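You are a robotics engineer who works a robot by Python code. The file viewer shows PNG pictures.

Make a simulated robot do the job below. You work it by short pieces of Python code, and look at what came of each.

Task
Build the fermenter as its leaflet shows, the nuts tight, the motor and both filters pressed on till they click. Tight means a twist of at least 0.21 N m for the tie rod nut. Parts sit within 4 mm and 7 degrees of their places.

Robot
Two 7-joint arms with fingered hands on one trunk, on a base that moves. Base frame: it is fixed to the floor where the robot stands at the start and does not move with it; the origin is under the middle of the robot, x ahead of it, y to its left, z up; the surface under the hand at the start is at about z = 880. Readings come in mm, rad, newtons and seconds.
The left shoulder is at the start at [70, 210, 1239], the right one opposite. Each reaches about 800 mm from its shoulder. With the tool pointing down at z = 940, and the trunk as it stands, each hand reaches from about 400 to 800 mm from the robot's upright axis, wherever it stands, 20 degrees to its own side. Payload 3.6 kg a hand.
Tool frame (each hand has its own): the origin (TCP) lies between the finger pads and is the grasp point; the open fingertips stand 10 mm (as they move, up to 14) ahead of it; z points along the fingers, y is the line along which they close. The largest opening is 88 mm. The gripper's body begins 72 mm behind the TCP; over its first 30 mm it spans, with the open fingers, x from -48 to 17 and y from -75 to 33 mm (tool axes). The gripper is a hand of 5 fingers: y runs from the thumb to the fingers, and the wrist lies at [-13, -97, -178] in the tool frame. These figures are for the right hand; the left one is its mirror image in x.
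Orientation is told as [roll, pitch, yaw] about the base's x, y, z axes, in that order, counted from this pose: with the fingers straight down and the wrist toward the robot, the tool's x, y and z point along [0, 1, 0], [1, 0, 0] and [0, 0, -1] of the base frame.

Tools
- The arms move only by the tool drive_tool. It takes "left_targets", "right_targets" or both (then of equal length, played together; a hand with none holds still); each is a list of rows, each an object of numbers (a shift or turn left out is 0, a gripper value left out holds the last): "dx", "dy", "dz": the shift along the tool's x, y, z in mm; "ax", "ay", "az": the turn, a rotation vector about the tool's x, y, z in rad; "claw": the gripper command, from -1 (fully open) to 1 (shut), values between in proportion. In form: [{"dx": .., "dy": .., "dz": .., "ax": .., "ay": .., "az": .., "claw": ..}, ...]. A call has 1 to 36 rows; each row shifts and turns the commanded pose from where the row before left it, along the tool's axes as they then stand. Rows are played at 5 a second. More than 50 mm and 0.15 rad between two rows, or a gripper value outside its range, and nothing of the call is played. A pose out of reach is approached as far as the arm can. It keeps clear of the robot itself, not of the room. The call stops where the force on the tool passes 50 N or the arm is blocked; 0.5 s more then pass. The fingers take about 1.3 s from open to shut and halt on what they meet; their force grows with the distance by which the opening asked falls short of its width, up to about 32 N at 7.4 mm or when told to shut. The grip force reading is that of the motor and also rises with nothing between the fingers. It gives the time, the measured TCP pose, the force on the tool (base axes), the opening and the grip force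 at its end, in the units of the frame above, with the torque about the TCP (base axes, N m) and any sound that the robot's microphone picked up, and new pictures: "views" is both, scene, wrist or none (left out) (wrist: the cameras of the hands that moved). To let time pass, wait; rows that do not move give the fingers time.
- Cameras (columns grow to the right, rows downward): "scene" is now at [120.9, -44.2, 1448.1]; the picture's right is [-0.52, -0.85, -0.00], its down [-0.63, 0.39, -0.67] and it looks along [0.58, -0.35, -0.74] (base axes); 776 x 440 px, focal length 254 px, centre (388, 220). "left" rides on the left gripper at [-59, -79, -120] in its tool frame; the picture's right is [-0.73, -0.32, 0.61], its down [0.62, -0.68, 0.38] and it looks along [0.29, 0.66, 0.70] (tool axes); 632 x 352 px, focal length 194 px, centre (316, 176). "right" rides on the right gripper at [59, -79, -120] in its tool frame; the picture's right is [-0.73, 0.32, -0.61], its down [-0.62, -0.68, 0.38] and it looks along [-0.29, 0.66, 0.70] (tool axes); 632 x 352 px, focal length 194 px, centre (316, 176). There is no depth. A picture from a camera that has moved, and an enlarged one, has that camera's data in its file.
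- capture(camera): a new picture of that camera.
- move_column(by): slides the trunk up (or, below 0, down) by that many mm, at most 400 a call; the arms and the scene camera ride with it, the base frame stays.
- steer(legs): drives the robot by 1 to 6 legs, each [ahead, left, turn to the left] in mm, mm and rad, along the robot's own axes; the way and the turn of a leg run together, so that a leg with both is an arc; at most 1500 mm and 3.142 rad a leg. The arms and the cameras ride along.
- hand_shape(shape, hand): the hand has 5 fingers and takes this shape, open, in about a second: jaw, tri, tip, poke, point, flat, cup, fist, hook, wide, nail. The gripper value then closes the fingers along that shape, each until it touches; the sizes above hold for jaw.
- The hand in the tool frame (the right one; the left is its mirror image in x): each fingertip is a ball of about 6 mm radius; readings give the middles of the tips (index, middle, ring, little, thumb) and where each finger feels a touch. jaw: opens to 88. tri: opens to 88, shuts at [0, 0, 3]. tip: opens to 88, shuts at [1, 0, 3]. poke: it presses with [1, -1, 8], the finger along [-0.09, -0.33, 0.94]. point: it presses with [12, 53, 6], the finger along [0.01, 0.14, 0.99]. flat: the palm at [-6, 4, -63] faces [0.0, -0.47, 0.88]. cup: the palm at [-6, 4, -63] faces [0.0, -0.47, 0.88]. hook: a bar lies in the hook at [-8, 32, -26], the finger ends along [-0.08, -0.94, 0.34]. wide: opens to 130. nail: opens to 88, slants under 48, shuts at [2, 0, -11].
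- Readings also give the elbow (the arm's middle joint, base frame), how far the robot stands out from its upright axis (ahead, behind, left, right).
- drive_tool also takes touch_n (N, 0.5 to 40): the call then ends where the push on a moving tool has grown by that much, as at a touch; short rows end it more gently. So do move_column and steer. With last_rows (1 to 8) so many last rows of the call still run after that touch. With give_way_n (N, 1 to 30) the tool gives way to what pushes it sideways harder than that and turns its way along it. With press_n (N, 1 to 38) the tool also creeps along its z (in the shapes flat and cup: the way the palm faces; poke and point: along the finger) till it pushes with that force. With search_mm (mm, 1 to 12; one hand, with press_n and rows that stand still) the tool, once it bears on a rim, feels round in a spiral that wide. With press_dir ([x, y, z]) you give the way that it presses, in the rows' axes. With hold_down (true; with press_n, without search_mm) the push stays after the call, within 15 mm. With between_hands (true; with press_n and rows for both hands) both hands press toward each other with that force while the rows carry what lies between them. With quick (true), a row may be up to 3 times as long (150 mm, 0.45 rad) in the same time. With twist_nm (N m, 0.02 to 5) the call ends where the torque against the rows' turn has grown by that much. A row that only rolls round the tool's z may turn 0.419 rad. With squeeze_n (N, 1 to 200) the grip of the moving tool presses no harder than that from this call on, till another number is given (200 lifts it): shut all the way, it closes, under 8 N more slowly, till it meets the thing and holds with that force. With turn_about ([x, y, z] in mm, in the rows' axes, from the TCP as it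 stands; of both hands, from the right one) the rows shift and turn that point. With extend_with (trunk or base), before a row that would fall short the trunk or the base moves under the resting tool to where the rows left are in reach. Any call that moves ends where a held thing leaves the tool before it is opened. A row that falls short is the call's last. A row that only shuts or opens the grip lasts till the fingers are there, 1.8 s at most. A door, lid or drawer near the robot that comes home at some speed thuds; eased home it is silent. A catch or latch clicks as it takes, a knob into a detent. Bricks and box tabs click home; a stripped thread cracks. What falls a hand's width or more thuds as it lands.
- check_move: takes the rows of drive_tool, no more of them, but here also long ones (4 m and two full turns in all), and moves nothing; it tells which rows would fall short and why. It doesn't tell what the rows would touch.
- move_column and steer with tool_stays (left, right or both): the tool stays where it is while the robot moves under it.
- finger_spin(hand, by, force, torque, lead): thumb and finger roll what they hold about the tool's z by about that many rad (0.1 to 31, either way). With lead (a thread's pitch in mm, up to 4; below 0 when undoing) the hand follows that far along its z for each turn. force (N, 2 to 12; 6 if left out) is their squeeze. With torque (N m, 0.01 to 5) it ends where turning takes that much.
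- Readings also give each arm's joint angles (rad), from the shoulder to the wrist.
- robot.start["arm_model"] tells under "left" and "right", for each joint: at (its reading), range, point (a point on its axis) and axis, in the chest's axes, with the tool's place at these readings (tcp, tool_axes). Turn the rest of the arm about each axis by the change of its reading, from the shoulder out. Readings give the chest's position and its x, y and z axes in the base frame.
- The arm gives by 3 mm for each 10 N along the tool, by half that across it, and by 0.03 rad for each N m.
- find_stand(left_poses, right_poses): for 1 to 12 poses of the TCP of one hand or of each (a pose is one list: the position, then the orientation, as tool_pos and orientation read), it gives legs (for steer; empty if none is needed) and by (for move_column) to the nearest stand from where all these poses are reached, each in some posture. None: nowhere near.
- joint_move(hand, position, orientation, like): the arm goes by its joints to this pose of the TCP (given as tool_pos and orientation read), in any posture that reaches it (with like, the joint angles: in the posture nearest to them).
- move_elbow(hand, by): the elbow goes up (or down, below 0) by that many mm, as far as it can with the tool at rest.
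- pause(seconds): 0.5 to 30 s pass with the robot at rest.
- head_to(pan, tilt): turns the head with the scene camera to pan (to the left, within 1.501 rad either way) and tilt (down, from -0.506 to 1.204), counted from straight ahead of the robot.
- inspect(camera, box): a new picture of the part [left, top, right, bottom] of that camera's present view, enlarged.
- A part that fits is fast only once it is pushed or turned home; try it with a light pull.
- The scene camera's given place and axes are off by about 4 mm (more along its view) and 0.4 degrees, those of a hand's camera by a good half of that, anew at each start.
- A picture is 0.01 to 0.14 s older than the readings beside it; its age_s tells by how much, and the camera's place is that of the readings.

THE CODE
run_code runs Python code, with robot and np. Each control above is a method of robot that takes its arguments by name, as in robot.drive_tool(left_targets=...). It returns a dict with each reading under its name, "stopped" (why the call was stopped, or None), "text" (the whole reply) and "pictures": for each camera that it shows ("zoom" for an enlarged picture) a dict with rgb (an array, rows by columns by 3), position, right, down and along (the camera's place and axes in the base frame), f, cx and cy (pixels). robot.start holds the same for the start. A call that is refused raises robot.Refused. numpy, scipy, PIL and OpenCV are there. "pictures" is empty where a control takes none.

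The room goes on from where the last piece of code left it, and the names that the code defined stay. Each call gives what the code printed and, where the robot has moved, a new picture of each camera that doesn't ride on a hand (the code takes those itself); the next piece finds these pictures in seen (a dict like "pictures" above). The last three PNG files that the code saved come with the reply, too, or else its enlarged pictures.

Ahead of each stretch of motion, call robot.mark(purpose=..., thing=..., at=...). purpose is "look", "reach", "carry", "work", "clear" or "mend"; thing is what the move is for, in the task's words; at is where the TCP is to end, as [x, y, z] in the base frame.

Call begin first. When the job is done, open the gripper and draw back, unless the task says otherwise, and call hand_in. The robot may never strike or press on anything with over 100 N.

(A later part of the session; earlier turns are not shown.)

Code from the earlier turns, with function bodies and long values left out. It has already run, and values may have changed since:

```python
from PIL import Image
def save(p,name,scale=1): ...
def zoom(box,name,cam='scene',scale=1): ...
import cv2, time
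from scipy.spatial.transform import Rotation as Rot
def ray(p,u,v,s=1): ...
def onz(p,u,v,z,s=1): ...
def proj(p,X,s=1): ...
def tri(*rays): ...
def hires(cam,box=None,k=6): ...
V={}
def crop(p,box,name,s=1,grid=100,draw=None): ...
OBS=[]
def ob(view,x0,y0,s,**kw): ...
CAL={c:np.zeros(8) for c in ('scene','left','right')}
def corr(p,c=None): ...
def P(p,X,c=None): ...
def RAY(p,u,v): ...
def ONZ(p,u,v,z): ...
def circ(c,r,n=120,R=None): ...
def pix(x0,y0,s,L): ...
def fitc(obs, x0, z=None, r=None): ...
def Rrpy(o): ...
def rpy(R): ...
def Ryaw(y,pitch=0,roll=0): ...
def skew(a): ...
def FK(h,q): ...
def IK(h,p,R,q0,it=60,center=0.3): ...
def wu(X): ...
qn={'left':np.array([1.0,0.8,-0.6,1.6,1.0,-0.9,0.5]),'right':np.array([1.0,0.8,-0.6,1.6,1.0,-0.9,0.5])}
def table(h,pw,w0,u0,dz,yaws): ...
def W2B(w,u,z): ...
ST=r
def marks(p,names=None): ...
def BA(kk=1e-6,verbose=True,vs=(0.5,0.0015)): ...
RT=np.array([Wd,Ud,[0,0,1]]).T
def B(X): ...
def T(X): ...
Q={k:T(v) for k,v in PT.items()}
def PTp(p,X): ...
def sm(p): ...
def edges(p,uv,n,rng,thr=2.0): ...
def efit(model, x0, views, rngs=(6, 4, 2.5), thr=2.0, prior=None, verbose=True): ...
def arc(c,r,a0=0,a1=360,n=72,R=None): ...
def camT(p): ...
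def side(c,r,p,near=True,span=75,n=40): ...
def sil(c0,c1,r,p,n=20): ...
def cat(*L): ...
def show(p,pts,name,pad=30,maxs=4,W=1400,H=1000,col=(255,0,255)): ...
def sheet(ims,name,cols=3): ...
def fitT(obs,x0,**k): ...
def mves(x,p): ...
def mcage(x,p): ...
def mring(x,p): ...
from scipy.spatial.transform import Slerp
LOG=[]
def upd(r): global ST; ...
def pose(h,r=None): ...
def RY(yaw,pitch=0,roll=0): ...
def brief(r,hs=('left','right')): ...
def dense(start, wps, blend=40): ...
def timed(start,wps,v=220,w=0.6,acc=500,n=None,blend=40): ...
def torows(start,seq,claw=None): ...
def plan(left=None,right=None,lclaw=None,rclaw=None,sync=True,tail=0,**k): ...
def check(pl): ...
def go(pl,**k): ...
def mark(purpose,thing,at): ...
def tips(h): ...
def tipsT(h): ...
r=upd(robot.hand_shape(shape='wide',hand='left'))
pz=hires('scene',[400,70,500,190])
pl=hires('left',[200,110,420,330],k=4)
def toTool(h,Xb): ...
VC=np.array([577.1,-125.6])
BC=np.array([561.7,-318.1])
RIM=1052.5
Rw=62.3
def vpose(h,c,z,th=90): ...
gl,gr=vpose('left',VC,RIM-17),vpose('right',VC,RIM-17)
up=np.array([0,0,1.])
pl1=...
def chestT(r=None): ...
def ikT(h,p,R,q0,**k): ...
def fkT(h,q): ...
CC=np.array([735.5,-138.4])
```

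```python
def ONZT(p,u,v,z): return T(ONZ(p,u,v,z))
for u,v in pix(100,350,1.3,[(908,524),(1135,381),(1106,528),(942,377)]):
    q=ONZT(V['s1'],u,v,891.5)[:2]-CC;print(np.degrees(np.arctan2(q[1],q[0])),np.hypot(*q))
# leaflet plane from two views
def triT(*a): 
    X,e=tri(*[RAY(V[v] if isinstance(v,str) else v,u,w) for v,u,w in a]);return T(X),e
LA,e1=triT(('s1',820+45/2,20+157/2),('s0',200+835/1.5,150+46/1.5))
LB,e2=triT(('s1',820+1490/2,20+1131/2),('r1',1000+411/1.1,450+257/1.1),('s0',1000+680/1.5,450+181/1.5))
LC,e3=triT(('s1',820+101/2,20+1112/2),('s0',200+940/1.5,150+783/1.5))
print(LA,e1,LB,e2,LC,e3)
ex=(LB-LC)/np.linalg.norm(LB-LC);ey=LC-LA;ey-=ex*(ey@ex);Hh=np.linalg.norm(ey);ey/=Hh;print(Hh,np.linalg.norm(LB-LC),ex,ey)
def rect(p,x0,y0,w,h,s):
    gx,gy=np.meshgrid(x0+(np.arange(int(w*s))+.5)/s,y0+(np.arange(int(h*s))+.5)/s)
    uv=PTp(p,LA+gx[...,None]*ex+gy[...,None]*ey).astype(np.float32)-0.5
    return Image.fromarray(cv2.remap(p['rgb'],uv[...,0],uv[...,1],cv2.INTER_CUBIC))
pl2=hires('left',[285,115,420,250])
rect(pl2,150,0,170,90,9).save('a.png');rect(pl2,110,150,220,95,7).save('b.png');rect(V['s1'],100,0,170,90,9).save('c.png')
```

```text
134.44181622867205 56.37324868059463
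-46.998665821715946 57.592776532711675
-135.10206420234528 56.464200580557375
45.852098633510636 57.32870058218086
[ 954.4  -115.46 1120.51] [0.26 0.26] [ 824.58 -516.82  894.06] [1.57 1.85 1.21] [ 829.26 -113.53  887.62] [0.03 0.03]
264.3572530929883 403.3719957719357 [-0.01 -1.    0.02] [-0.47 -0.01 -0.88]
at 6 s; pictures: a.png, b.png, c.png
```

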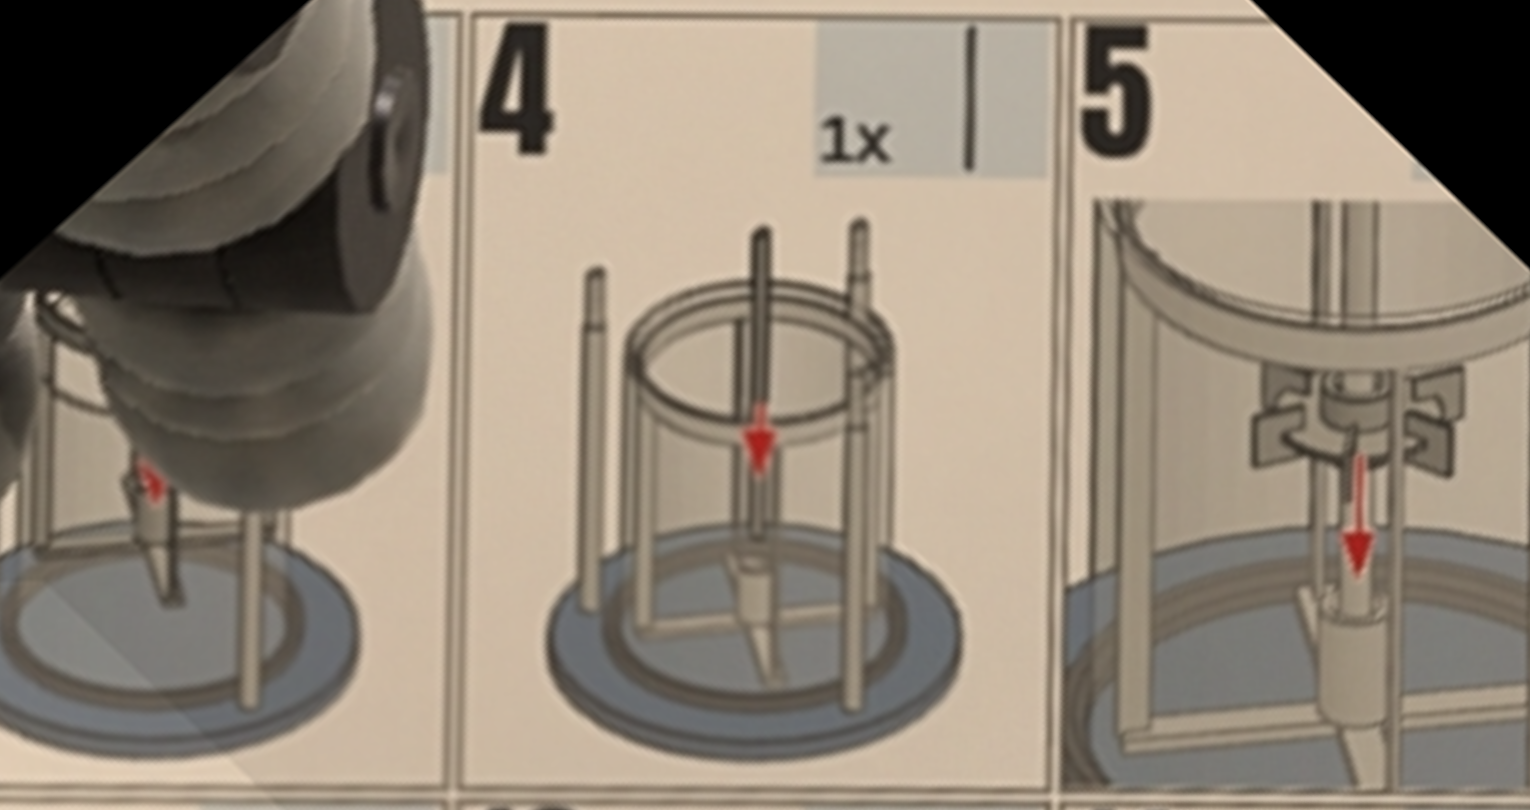

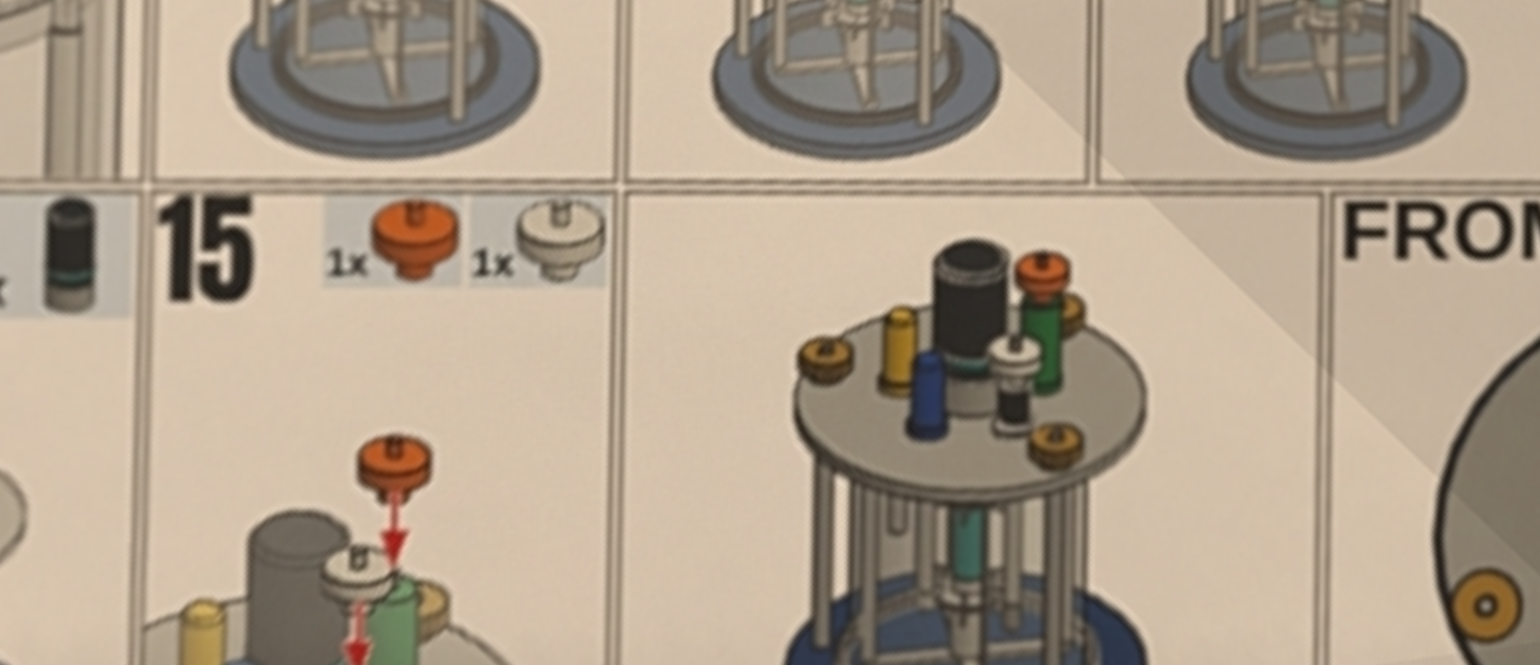

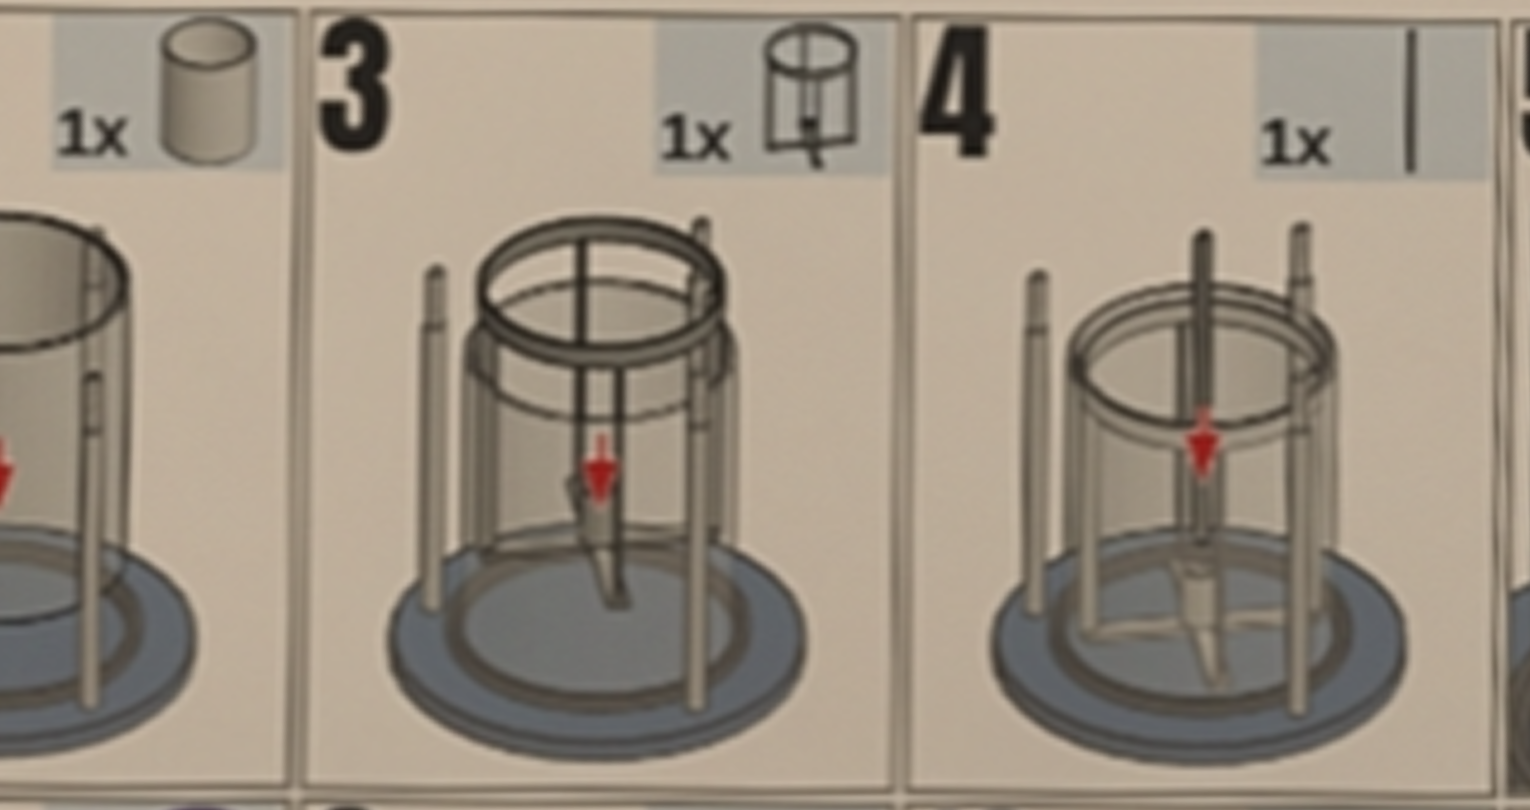

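```python
def vpose(h,c,z,Rw=62.3,lean=0):
    s=1 if h=='left' else -1
    return np.array([c[0],c[1]+s*Rw,z]),Rot.from_euler('y',-lean,degrees=True).as_matrix()@RY(-s*90)
def chk(left=None,right=None):
    pl={}
    for h,w in (('left',left),('right',right)):
        if w is not None: pl[h+'_targets']=torows(pose(h),w)
    t=robot.check_move(**pl)['text'];print('\n'.join(l for l in t.split('\n') if 'fingertips at' not in l))
for h in ('left','right'):
    for lean in (0,10,15,20,25):
        q=np.array([1.35,.5,-1.55,1.4,1.8,-.95,-.7]);o=[]
        for c,z in ((CC,1035),(CC,1075),((680,-150),1200),((640,-190),1255),(BC,1255),(BC,1075)):
            q2,e,mg,pts=ikT(h,*vpose(h,c,z,58.2,lean),q,it=60);o.append('%.0f/%.2f'%(e,mg))
        print(h,lean,o)
def seq(h): return [vpose(h,VC,1110),vpose(h,VC,1036),vpose(h,VC,1200),vpose(h,(575,-160),1255),vpose(h,BC,1255),vpose(h,BC,1050)]
chk(left=[(np.array([585,-150,1230]),RY(-45))]+seq('left'))
for via in ([(np.array([540,-330,1230]),RY(50))],[(np.array([560,-520,1180]),RY(20)),(np.array([560,-300,1170]),RY(60))],[(np.array([620,-600,1200]),RY(10)),(np.array([600,-300,1170]),RY(50))],[(np.array([500,-650,1150]),RY(30)),(np.array([560,-400,1160]),RY(70))]):
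    chk(right=via+seq('right'))
q0=np.array(ST['right_joint angles']);q1=ikT('right',*vpose('right',VC,1120),[1.43,.17,-1.57,1.38,1.7,-.92,-.45])[0]
for t in np.linspace(0,1,9):
    p,R,pts=fkT('right',q0+(q1-q0)*t);print(p.round(0),np.degrees(rpy(R)).round(0),pts[3].round(0))
```

```text
left 0 ['21/0.02', '24/0.00', '0/0.02', '0/0.07', '0/0.28', '0/0.46']
left 10 ['0/0.18', '0/0.16', '0/0.18', '0/0.20', '0/0.37', '0/0.55']
left 15 ['0/0.28', '0/0.26', '0/0.24', '0/0.25', '0/0.41', '0/0.56']
left 20 ['0/0.37', '0/0.34', '0/0.31', '0/0.31', '0/0.45', '0/0.50']
left 25 ['0/0.44', '0/0.42', '0/0.37', '0/0.36', '0/0.47', '0/0.44']
right 0 ['52/0.25', '47/0.26', '0/0.19', '0/0.23', '0/0.28', '0/0.46']
right 10 ['20/0.00', '12/0.03', '0/0.36', '0/0.36', '0/0.37', '0/0.55']
right 15 ['0/0.11', '0/0.23', '0/0.42', '0/0.41', '0/0.41', '0/0.54']
right 20 ['0/0.29', '0/0.33', '0/0.48', '0/0.46', '0/0.44', '0/0.49']
right 25 ['0/0.36', '0/0.40', '0/0.53', '0/0.50', '0/0.46', '0/0.43']
every row is in reach
right hand would fall short: row 1, 2, 3, 4, 5, 6, 7 (row 1: the arm would meet the other arm; short by 126.0 mm and 0.262 rad; another posture of the arm reaches the last pose; with extend_with the robot looks for a place from which the rows are in reach)
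right hand would fall short: row 2, 3, 4, 5, 6, 7, 8 (row 2: the arm would meet the other arm; short by 88.0 mm and 0.279 rad; another posture of the arm reaches the last pose; with extend_with the robot looks for a place from which the rows are in reach)
right hand would fall short: row 2, 3, 4, 5, 6, 7, 8 (row 2: the arm would meet the other arm; short by 98.0 mm and 0.227 rad; another posture of the arm reaches the last pose; with extend_with the robot looks for a place from which the rows are in reach)
right hand would fall short: row 3, 4, 5, 6, 7, 8 (row 3: the arm would meet the other arm; short by 171.0 mm and 0.279 rad; another posture of the arm reaches the last pose; with extend_with the robot looks for a place from which the rows are in reach)
[ 430. -728. 1324.] [ 0. -0.  0.] [  56. -797. 1425.]
[ 478. -708. 1292.] [ 8. -2.  9.] [ 109. -824. 1378.]
[ 528. -668. 1258.] [14. -4. 19.] [ 172. -833. 1336.]
[ 571. -607. 1228.] [18. -6. 29.] [ 240. -823. 1305.]
[ 604. -530. 1201.] [19. -8. 40.] [ 306. -794. 1284.]
[ 621. -442. 1179.] [17. -8. 52.] [ 366. -749. 1276.]
[ 620. -351. 1159.] [13. -8. 64.] [ 415. -690. 1278.]
[ 604. -265. 1140.] [ 7. -5. 77.] [ 449. -623. 1289.]
[ 577. -188. 1120.] [ 0.  0. 90.] [ 465. -549. 1306.]
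at 6 s; pictures: scene
```

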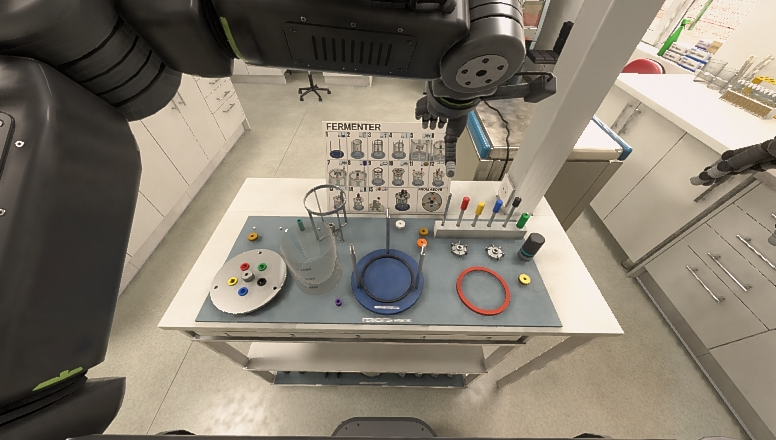

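```python
lv=[(np.array([590,-200,1240]),RY(-35)),(np.array([585,-80,1170]),RY(-70))]
for via in ([(np.array([560,-520,1180]),RY(20)),(np.array([560,-300,1170]),RY(60))],[(np.array([620,-600,1200]),RY(10)),(np.array([600,-300,1170]),RY(50))],[(np.array([500,-650,1150]),RY(30)),(np.array([560,-400,1160]),RY(70))],[(np.array([560,-620,1230]),RY(30)),(np.array([610,-400,1170]),RY(60))]):
    chk(left=lv+seq('left'),right=via+seq('right'))
```

```text
every row is in reach
every row is in reach
every row is in reach
every row is in reach
at 6 s; pictures: scene
```

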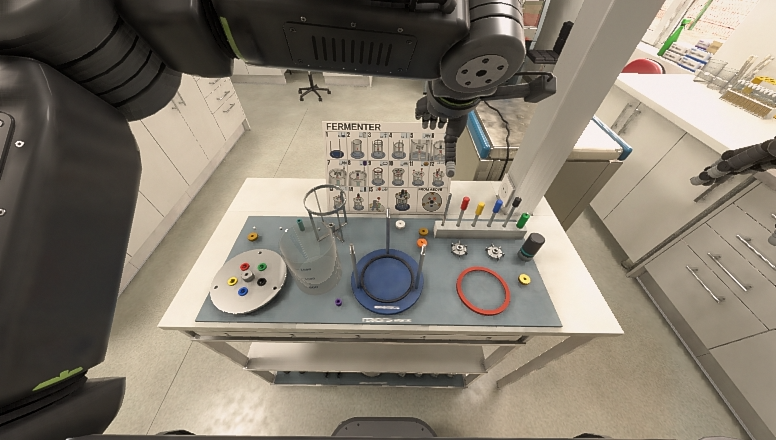

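```python
def cl(op,full=88): return float(np.clip(1-2*op/full,-1,1))
def ramp(c0,c1,a=0.0,b=0.7): return lambda i,n: c0+(c1-c0)*float(np.clip(((i+1)/n-a)/(b-a),0,1))
pl1=plan(left=[(np.array([585,-65,1190]),RY(-80),120),vpose('left',VC,1082)],
         right=[(np.array([570,-520,1185]),RY(28),150),(np.array([578,-195,1160]),RY(85),60),vpose('right',VC,1082)],
         lclaw=ramp(-1,cl(42,130)),rclaw=ramp(-1,cl(42)))
check(pl1)
t=robot.check_move(**pl1)['text']
if 'every row' in t:
    mark('reach','glass vessel',[577,-125.6,1082]);r=go(pl1)
    print(vpose('left',VC,1082)[0],vpose('right',VC,1082)[0]);print(tips('left'));print(tips('right'))
```

```text
check (19 rows): right hand would fall short: row 14, 15, 16, 17, 18, 19 (row 14: joint 1, 2 at its end (1 is at the shoulder); short by 39.0 mm and 0.122 rad; another posture of the arm reaches the last pose; with extend_with the robot looks for a place from which the rows are in reach)
left fingertips at the last pose, as now bent (base frame): [[512.0, -283.0, 1094.0], [526.0, -286.0, 1092.0], [539.0, -289.0, 1094.0], [555.0, -289.0, 1112.0], [555.0, -151.0, 1095.0]]
right fingertips at the last pose, as now bent (base frame): [[511.0, -290.0, 1082.0], [525.0, -293.0, 1081.0], [538.0, -297.0, 1084.0], [550.0, -302.0, 1100.0], [489.0, -387.0, 1083.0]]
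at 6 s; pictures: scene
```

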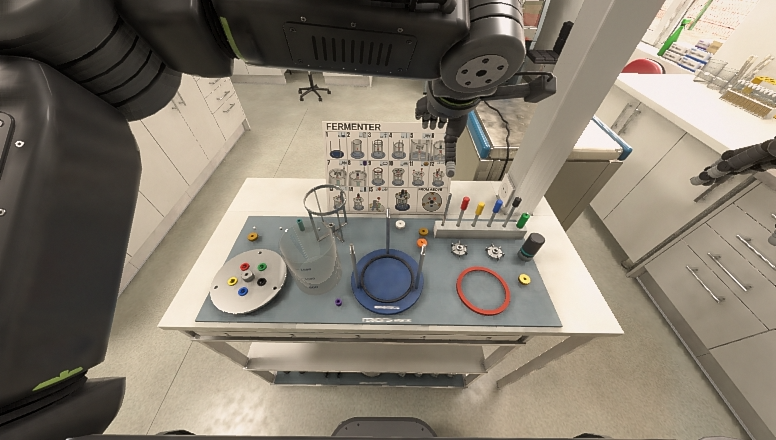

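```python
def jpath(h,q1,n=6,endpose=None):
    q0=np.array(ST[h+'_joint angles']);off=pose(h)[0]-fkT(h,q0)[0];out=[]
    for t in np.linspace(0,1,n+1)[1:]:
        p,R,_=fkT(h,q0+(q1-q0)*t);out.append((p+off*(1-t),R,60))
    return out
q1=ikT('right',*vpose('right',VC,1150),[1.5,.17,-1.57,1.38,1.8,-.95,-.45])[0]
for v in (220,160):
    pl1=plan(left=[(np.array([585,-65,1190]),RY(-80),120),vpose('left',VC,1082)],right=jpath('right',q1)+[vpose('right',VC,1082)],lclaw=ramp(-1,cl(42,130)),rclaw=ramp(-1,cl(42)),v=v)
    print(len(pl1['left_targets']),robot.check_move(**pl1)['text'].split('\n')[0])
```

```text
20 every row is in reach
24 every row is in reach
at 6 s; pictures: scene
```

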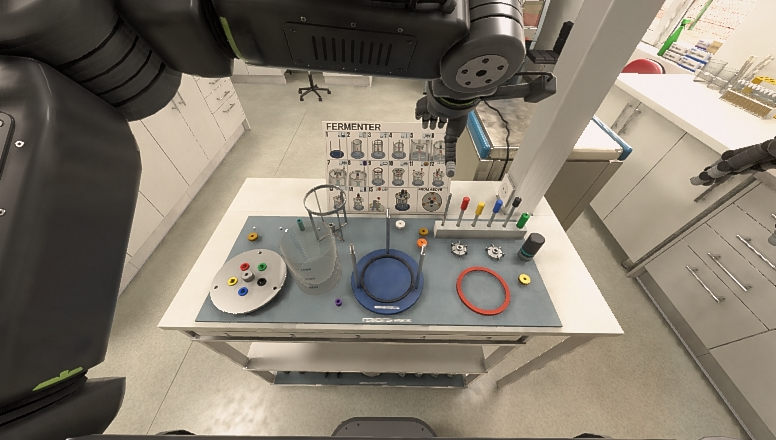

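```python
pl1=plan(left=[(np.array([585,-65,1190]),RY(-80),120),vpose('left',VC,1082)],right=jpath('right',q1)+[vpose('right',VC,1082)],lclaw=ramp(-1,cl(42,130)),rclaw=ramp(-1,cl(42)),v=200)
def ok(pl):
    t=robot.check_move(**pl)['text']
    if 'every row' not in t: print('NOT OK:',t.split('\n')[0:2])
    return 'every row' in t
if ok(pl1):
    mark('reach','glass vessel',[577,-125.6,1082]);r=go(pl1)
    print(vpose('left',VC,1082)[0],vpose('right',VC,1082)[0]);print(tips('left'));print(tips('right'))
    L=robot.capture(camera='left')['pictures']['left'];R_=robot.capture(camera='right')['pictures']['right']
    save(L,'a.png',2);save(R_,'b.png',2)
```

```text
t 12.1 stopped: None
  left [ 574.46  -61.83 1082.9 ] [ -0.23   0.11 -89.6 ] F [ 0.27 -0.23  0.  ] M [ 0.02 -0.02  0.  ] w 41.6 gf 0.1 q [ 1.61  1.08 -1.81  1.62  2.2  -1.09 -1.25]
  right [ 575.49 -187.72 1085.2 ] [-0.17  0.06 90.08] F [0.37 1.25 0.2 ] M [-0.03  0.02  0.02] w 42.5 gf 0.0 q [ 1.28  0.17 -1.35  1.42  1.5  -1.09 -0.41]
  > left joints allow a turn about the tool's z of: [0.873, -3.316]
  > right joints allow a turn about the tool's z of: [2.269, -0.698]
[ 577.1  -63.3 1082. ] [ 577.1 -187.9 1082. ]
[[ -4.7  26.4   2.6]
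 [  9.2  27.7   2.6]
 [ 22.8  26.9  -0.2]
 [ 36.   29.  -11.2]
 [ -0.4 -28.2   2. ]]
[[  4.5  27.3   4.4]
 [ -8.8  26.7   3.5]
 [-22.3  27.9   0.1]
 [-36.2  28.8  -9.8]
 [  0.  -28.4   2.4]]
at 12 s; pictures: scene, a.png, b.png
```

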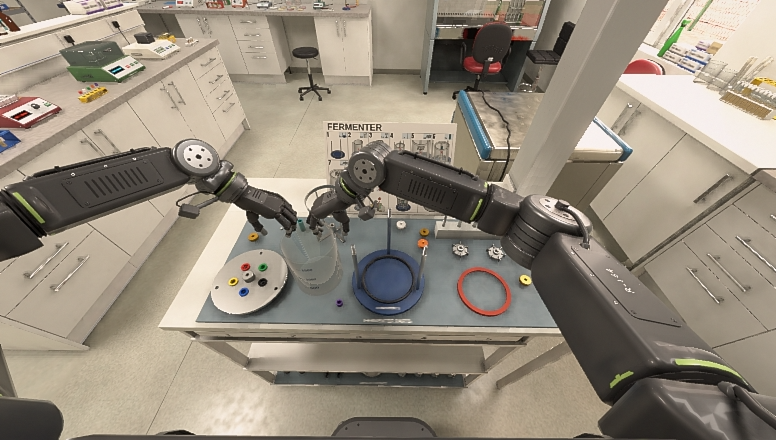

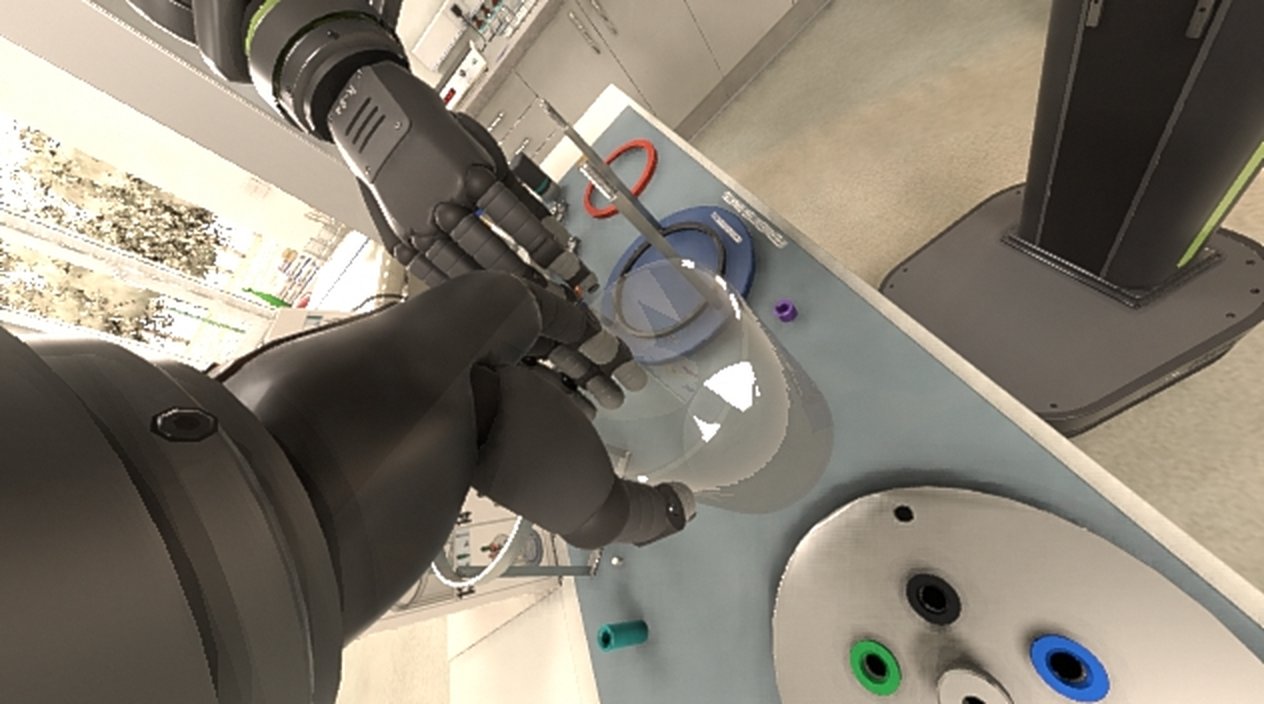

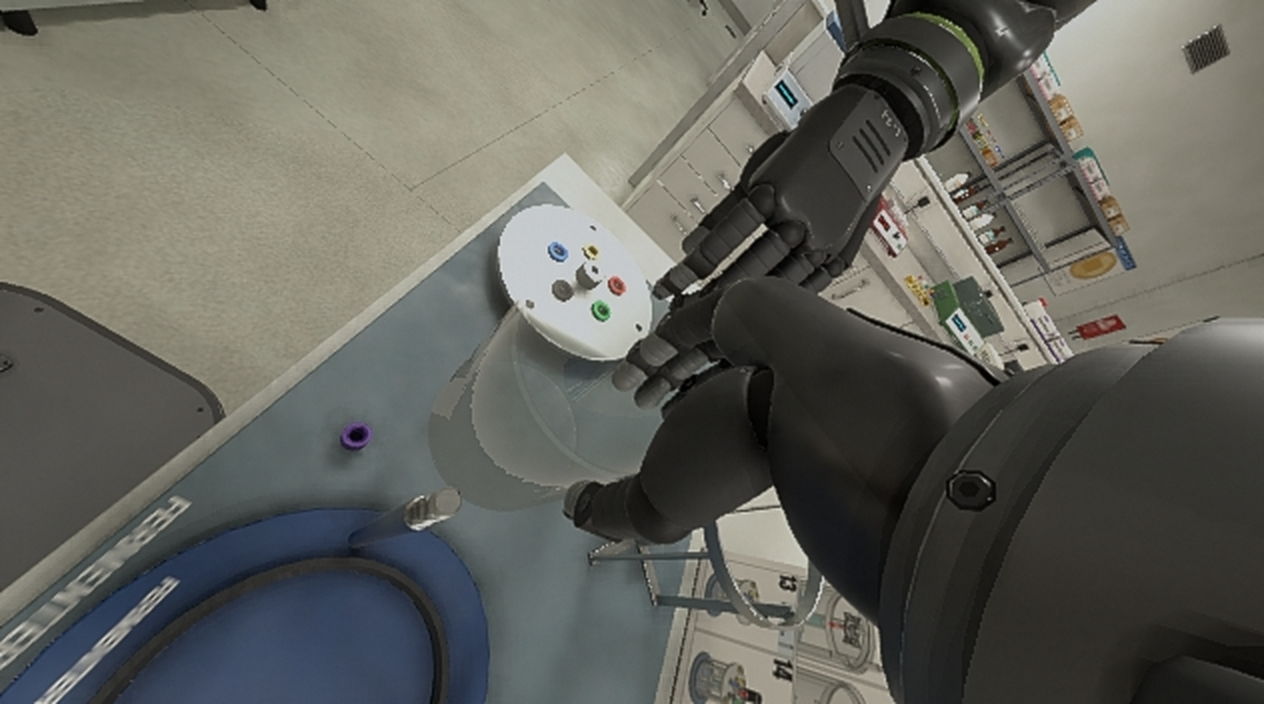

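```python
V['l2']=hires('left',[255,35,560,352])
V['r2']=hires('right',[150,70,340,310])
crop(V['l2'],[750,1200,1830,1902],'a.png',1.3,draw=marks(V['l2']))
crop(V['l2'],[30,20,930,800],'b.png',1.4,draw=marks(V['l2']))
crop(V['r2'],[80,100,1140,1200],'c.png',1.2,draw=marks(V['r2']))
```

```text
at 12 s; pictures: a.png, b.png, c.png
```

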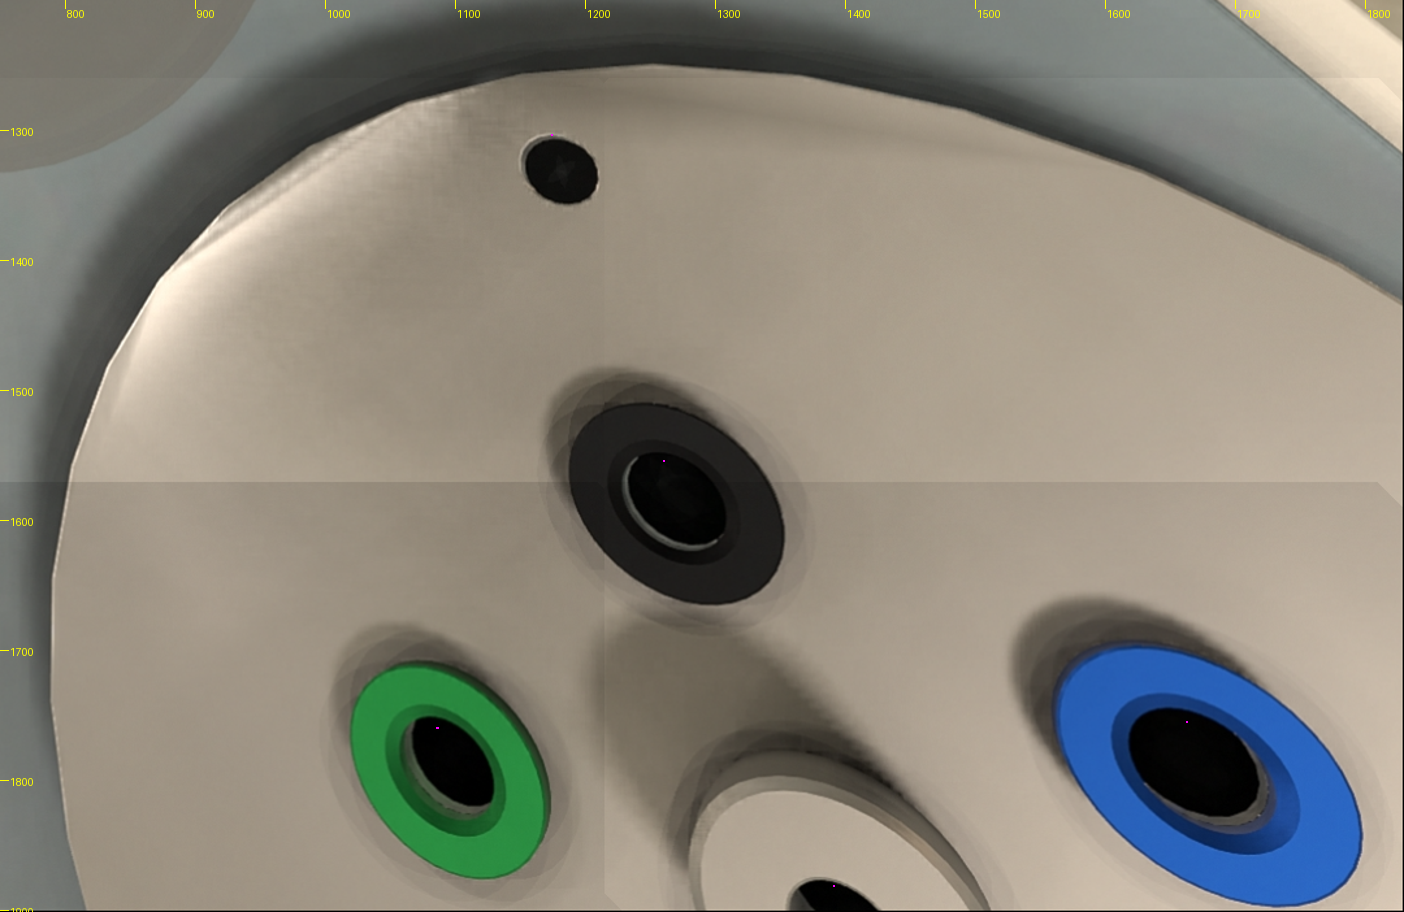

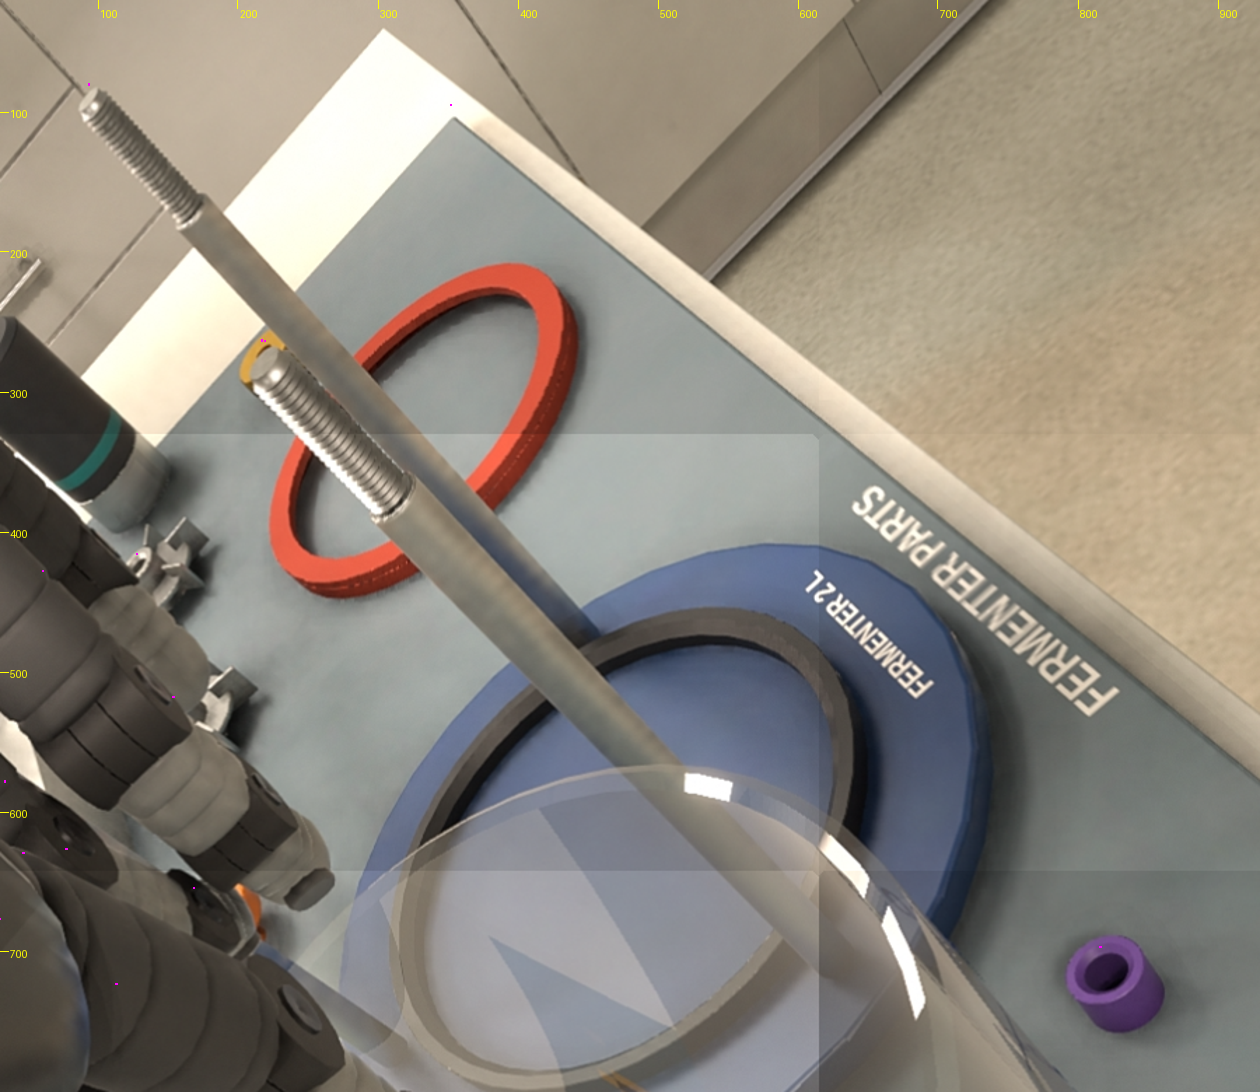

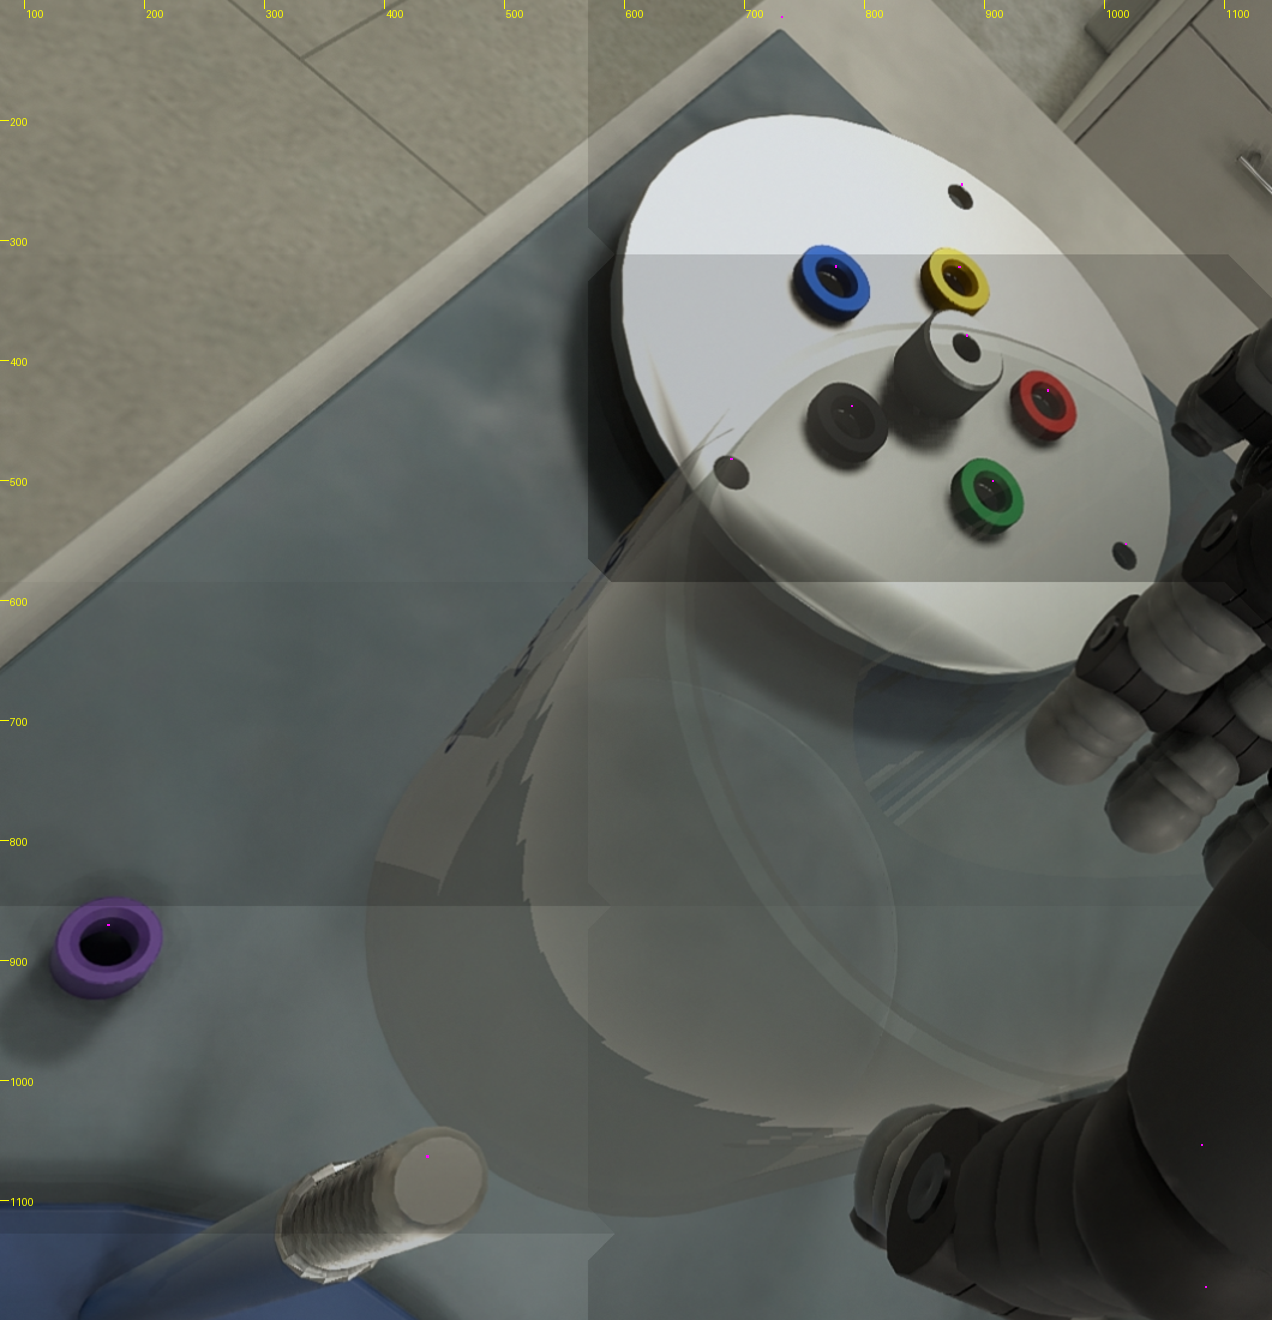

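```python
ob('l2',750,1200,1.3,h2=(559,169),pK=(674,502),pG=(446,769),pB=(1203,773))
ob('l2',30,20,1.4,matFR=(455,117),rodC=(90,99),rodA=(267,362),purple=(1105,969))
ob('r2',80,100,1.2,matFL=(780,30),h3=(960,196),h2=(731,472),h1=(1124,555),hub=(966,347),pB=(835,278),pY=(958,278),pR=(1047,402),pG=(991,492),pK=(851,417),purple=(109,937),rodA=(439,1180))
OBS=[o for o in OBS if not(o[0]=='r0' and o[1]=='white')]
C,X=BA();CAL.update(C);PT=X;Qo=Q;Q={k:T(v) for k,v in PT.items()}
for k in ('matBL','matFR','rodA','rodB','rodC','hub','socket','purple','shaft','motor'): print(k,Q[k],Q[k]-Qo[k])
```

```text
rms 0.508115435344887 cost 96.58443169229051
scene [-0.27  1.93 -9.08] [ 0.76  0.28 -0.59] [ 0. -0.]
left [ 1.37 -0.4   4.02] [0.1  0.04 0.23] [ 0. -0.]
right [ 1.72 -2.3   1.01] [ 0.19  0.08 -0.12] [-0.  0.]
l0 [ 0.16  0.23 -0.33] [ 0.07  0.02 -0.03]
l1 [-0.39 -0.07  0.12] [-0.01  0.02 -0.02]
l2 [-0.23 -0.2   0.02] [-0.02  0.04  0.  ]
r0 [ 0.4  -0.02 -0.5 ] [-0.02  0.05 -0.01]
r1 [0.08 0.12 0.45] [0.09 0.02 0.01]
r2 [ 0.06 -0.19  0.2 ] [ 0.11 -0.11  0.04]
s0 [-0.38  0.12 -0.09] [-0.02 -0.02  0.01]
s1 [0.28 0.02 0.11] [-0.04 -0.01  0.  ]
big ('s0', 'motor') [ 2.09 -0.3 ]
matBL [803.87 163.49 886.29] [ 3.6   2.46 -2.25]
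matFR [ 445.64 -757.76  886.25] [ 2.3  -0.69 -2.27]
rodA [ 535.55 -239.49 1093.52] [ 2.04  0.77 -1.04]
rodB [ 646.99 -317.35 1093.69] [ 2.35  0.68 -1.02]
rodC [ 535.85 -395.64 1093.38] [ 2.07  0.42 -0.98]
hub [553.6   58.24 927.81] [ 2.31  1.63 -1.84]
socket [ 737.98 -137.24  921.88] [ 2.98  1.17 -1.62]
purple [ 494.22 -191.43  901.66] [ 2.19  0.96 -1.81]
shaft [ 734.52 -487.58 1063.21] [ 2.74  0.3  -0.99]
motor [ 654.23 -735.14  976.14] [ 2.79 -0.47 -1.36]
at 12 s; pictures: none, as the robot has not moved
```

```python
MAT=Q['matBL'][2]
xv=efit(mves,[579.5,-124.5,1051,64,61],['s0','s1','l0','r0','l2','r2'],thr=0.8,rngs=(6,4,3,2))
xc=efit(mcage,[738.5,-137.2,1037.5,59.3,57.2,11.5],['s0','s1','l0','r0'],rngs=(4,3,2))
xb=efit(mring,[564,-317.5,909,72.8,68.9,901,66.2],['s0','s1','l1','r0','r1','l2'],rngs=(4,3,2),thr=1)
sheet([show(V[v],mves(xv,V[v])[0],None,W=760,H=900) for v in ['l2','r2']],'a.png',2)
```

```text
n 684 inl 0.79 med 0.52 [ 579.59 -124.32 1050.11   64.23   61.33]
  n 716 inl 0.96 med 0.26 [ 738.48 -137.22 1037.63   59.45   57.32   11.5 ]
  n 1289 inl 0.97 med 0.25 [ 564.12 -317.6   909.31   72.89   69.    901.23   66.25]
at 12 s; pictures: a.png
```

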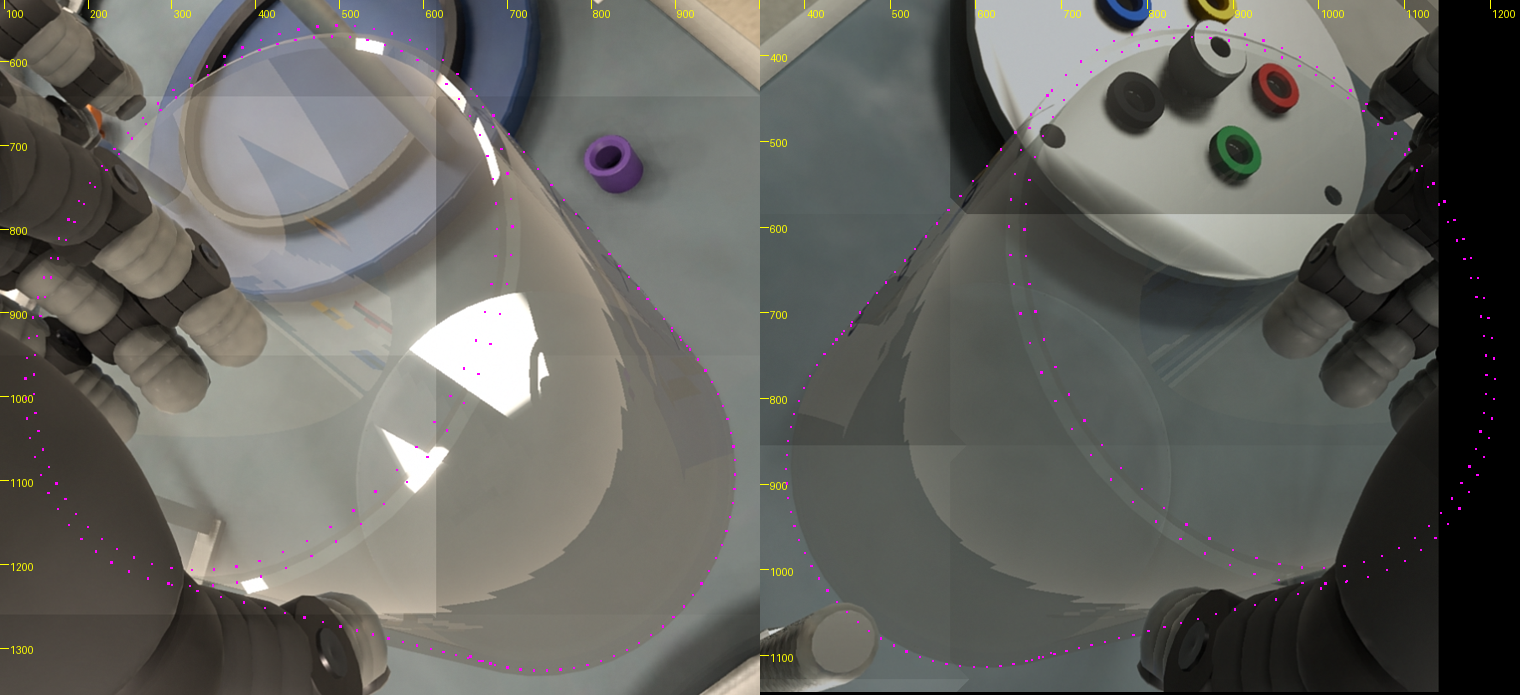

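```python
xv=efit(mves,[579.6,-124.3,1046.5,64.2,61],['s0','s1','l0','r0','l2','r2'],thr=0.8,rngs=(3,3,2))
VC=xv[:2];RIM=xv[2];BC=xb[:2];CC=xc[:2];CTOP=xc[2];BTOP=xb[5]
zg=RIM-15
pl1=plan(left=[vpose('left',VC+[1,0],zg,62.6)],right=[vpose('right',VC+[1,0],zg,62.6)],v=80)
if ok(pl1) and abs(RIM-1047)<2.5:
    mark('reach','glass vessel',[*VC,zg]);r=go(pl1)
    print(vpose('left',VC+[1,0],zg,62.6)[0],vpose('right',VC+[1,0],zg,62.6)[0])
    if r['stopped'] is None and max(np.abs(r['left_force']).max(),np.abs(r['right_force']).max())<3:
        r=go(dict(left_targets=[dict(claw=1)],right_targets=[dict(claw=1)]),squeeze_n=20)
        print(tips('left'));print(tips('right'))
    pz=hires('scene',[240,180,400,310],k=5);crop(pz,[0,0,800,650],'a.png',1.5)
```

```text
n 763 inl 0.81 med 0.55 [ 579.64 -124.13 1047.19   64.25   61.09]
t 13.6 stopped: None
  left [ 582.14  -62.12 1032.9 ] [  0.11   0.   -90.23] F [-0.51 -0.04 -0.4 ] M [ 0.   -0.01 -0.02] w 41.7 gf 0.0 q [ 1.49  1.03 -1.8   1.54  2.19 -1.02 -1.34]
  right [ 581.93 -186.6  1032.1 ] [-0.06  0.06 90.13] F [-0.65  0.44 -0.6 ] M [-0.   -0.02  0.02] w 42.5 gf 0.0 q [ 1.19  0.14 -1.38  1.33  1.46 -1.02 -0.5 ]
  > left joints allow a turn about the tool's z of: [0.873, -0.698]
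  > right joints allow a turn about the tool's z of: [2.269, -0.698]
[ 580.64  -61.53 1032.19] [ 580.64 -186.73 1032.19]
t 15.8 stopped: None
  left [ 580.77  -62.41 1032.3 ] [  0.11   0.   -90.23] F [-0.44 -4.29  0.  ] M [-0.01  0.02 -0.09] w 0.0 gf 19.6 q [ 1.49  1.03 -1.8   1.54  2.19 -1.02 -1.34]
  right [ 581.6  -186.17 1032.5 ] [-0.11  0.   90.19] F [-0.92  2.13 -0.4 ] M [0.   0.   0.13] w 0.2 gf 20.4 q [ 1.19  0.14 -1.37  1.32  1.46 -1.02 -0.51]
  > left_mean force: [-0.54, -1.0, 0.08]
  > left_touch: [[-3.7, -1.2, 3.0], [10.8, 1.3, 3.5], [25.5, 5.4, -0.4], -, [-0.7, -4.6, 1.4]]
  > right_mean force: [0.05, 0.98, 0.07]
  > right_touch: [[5.1, 0.0, 3.9], [-10.7, 2.1, 2.0], [-25.2, 6.1, 0.7], [-37.2, 15.2, -9.3], [0.6, -3.0, 2.5]]
  > left joints allow a turn about the tool's z of: [0.873, -0.698]
  > right joints allow a turn about the tool's z of: [2.269, -0.698]
[[ -3.4   1.5   2.3]
 [  9.3   4.9   2.4]
 [ 22.4   8.9   0.7]
 [ 36.   17.8 -10.5]
 [ -0.4  -8.1   1.7]]
[[  4.8   4.5   4.3]
 [ -9.5   5.8   3.5]
 [-22.6   9.2  -0.3]
 [-36.2  17.8  -9.2]
 [  0.1  -6.9   1.7]]
at 16 s; pictures: scene, a.png
```

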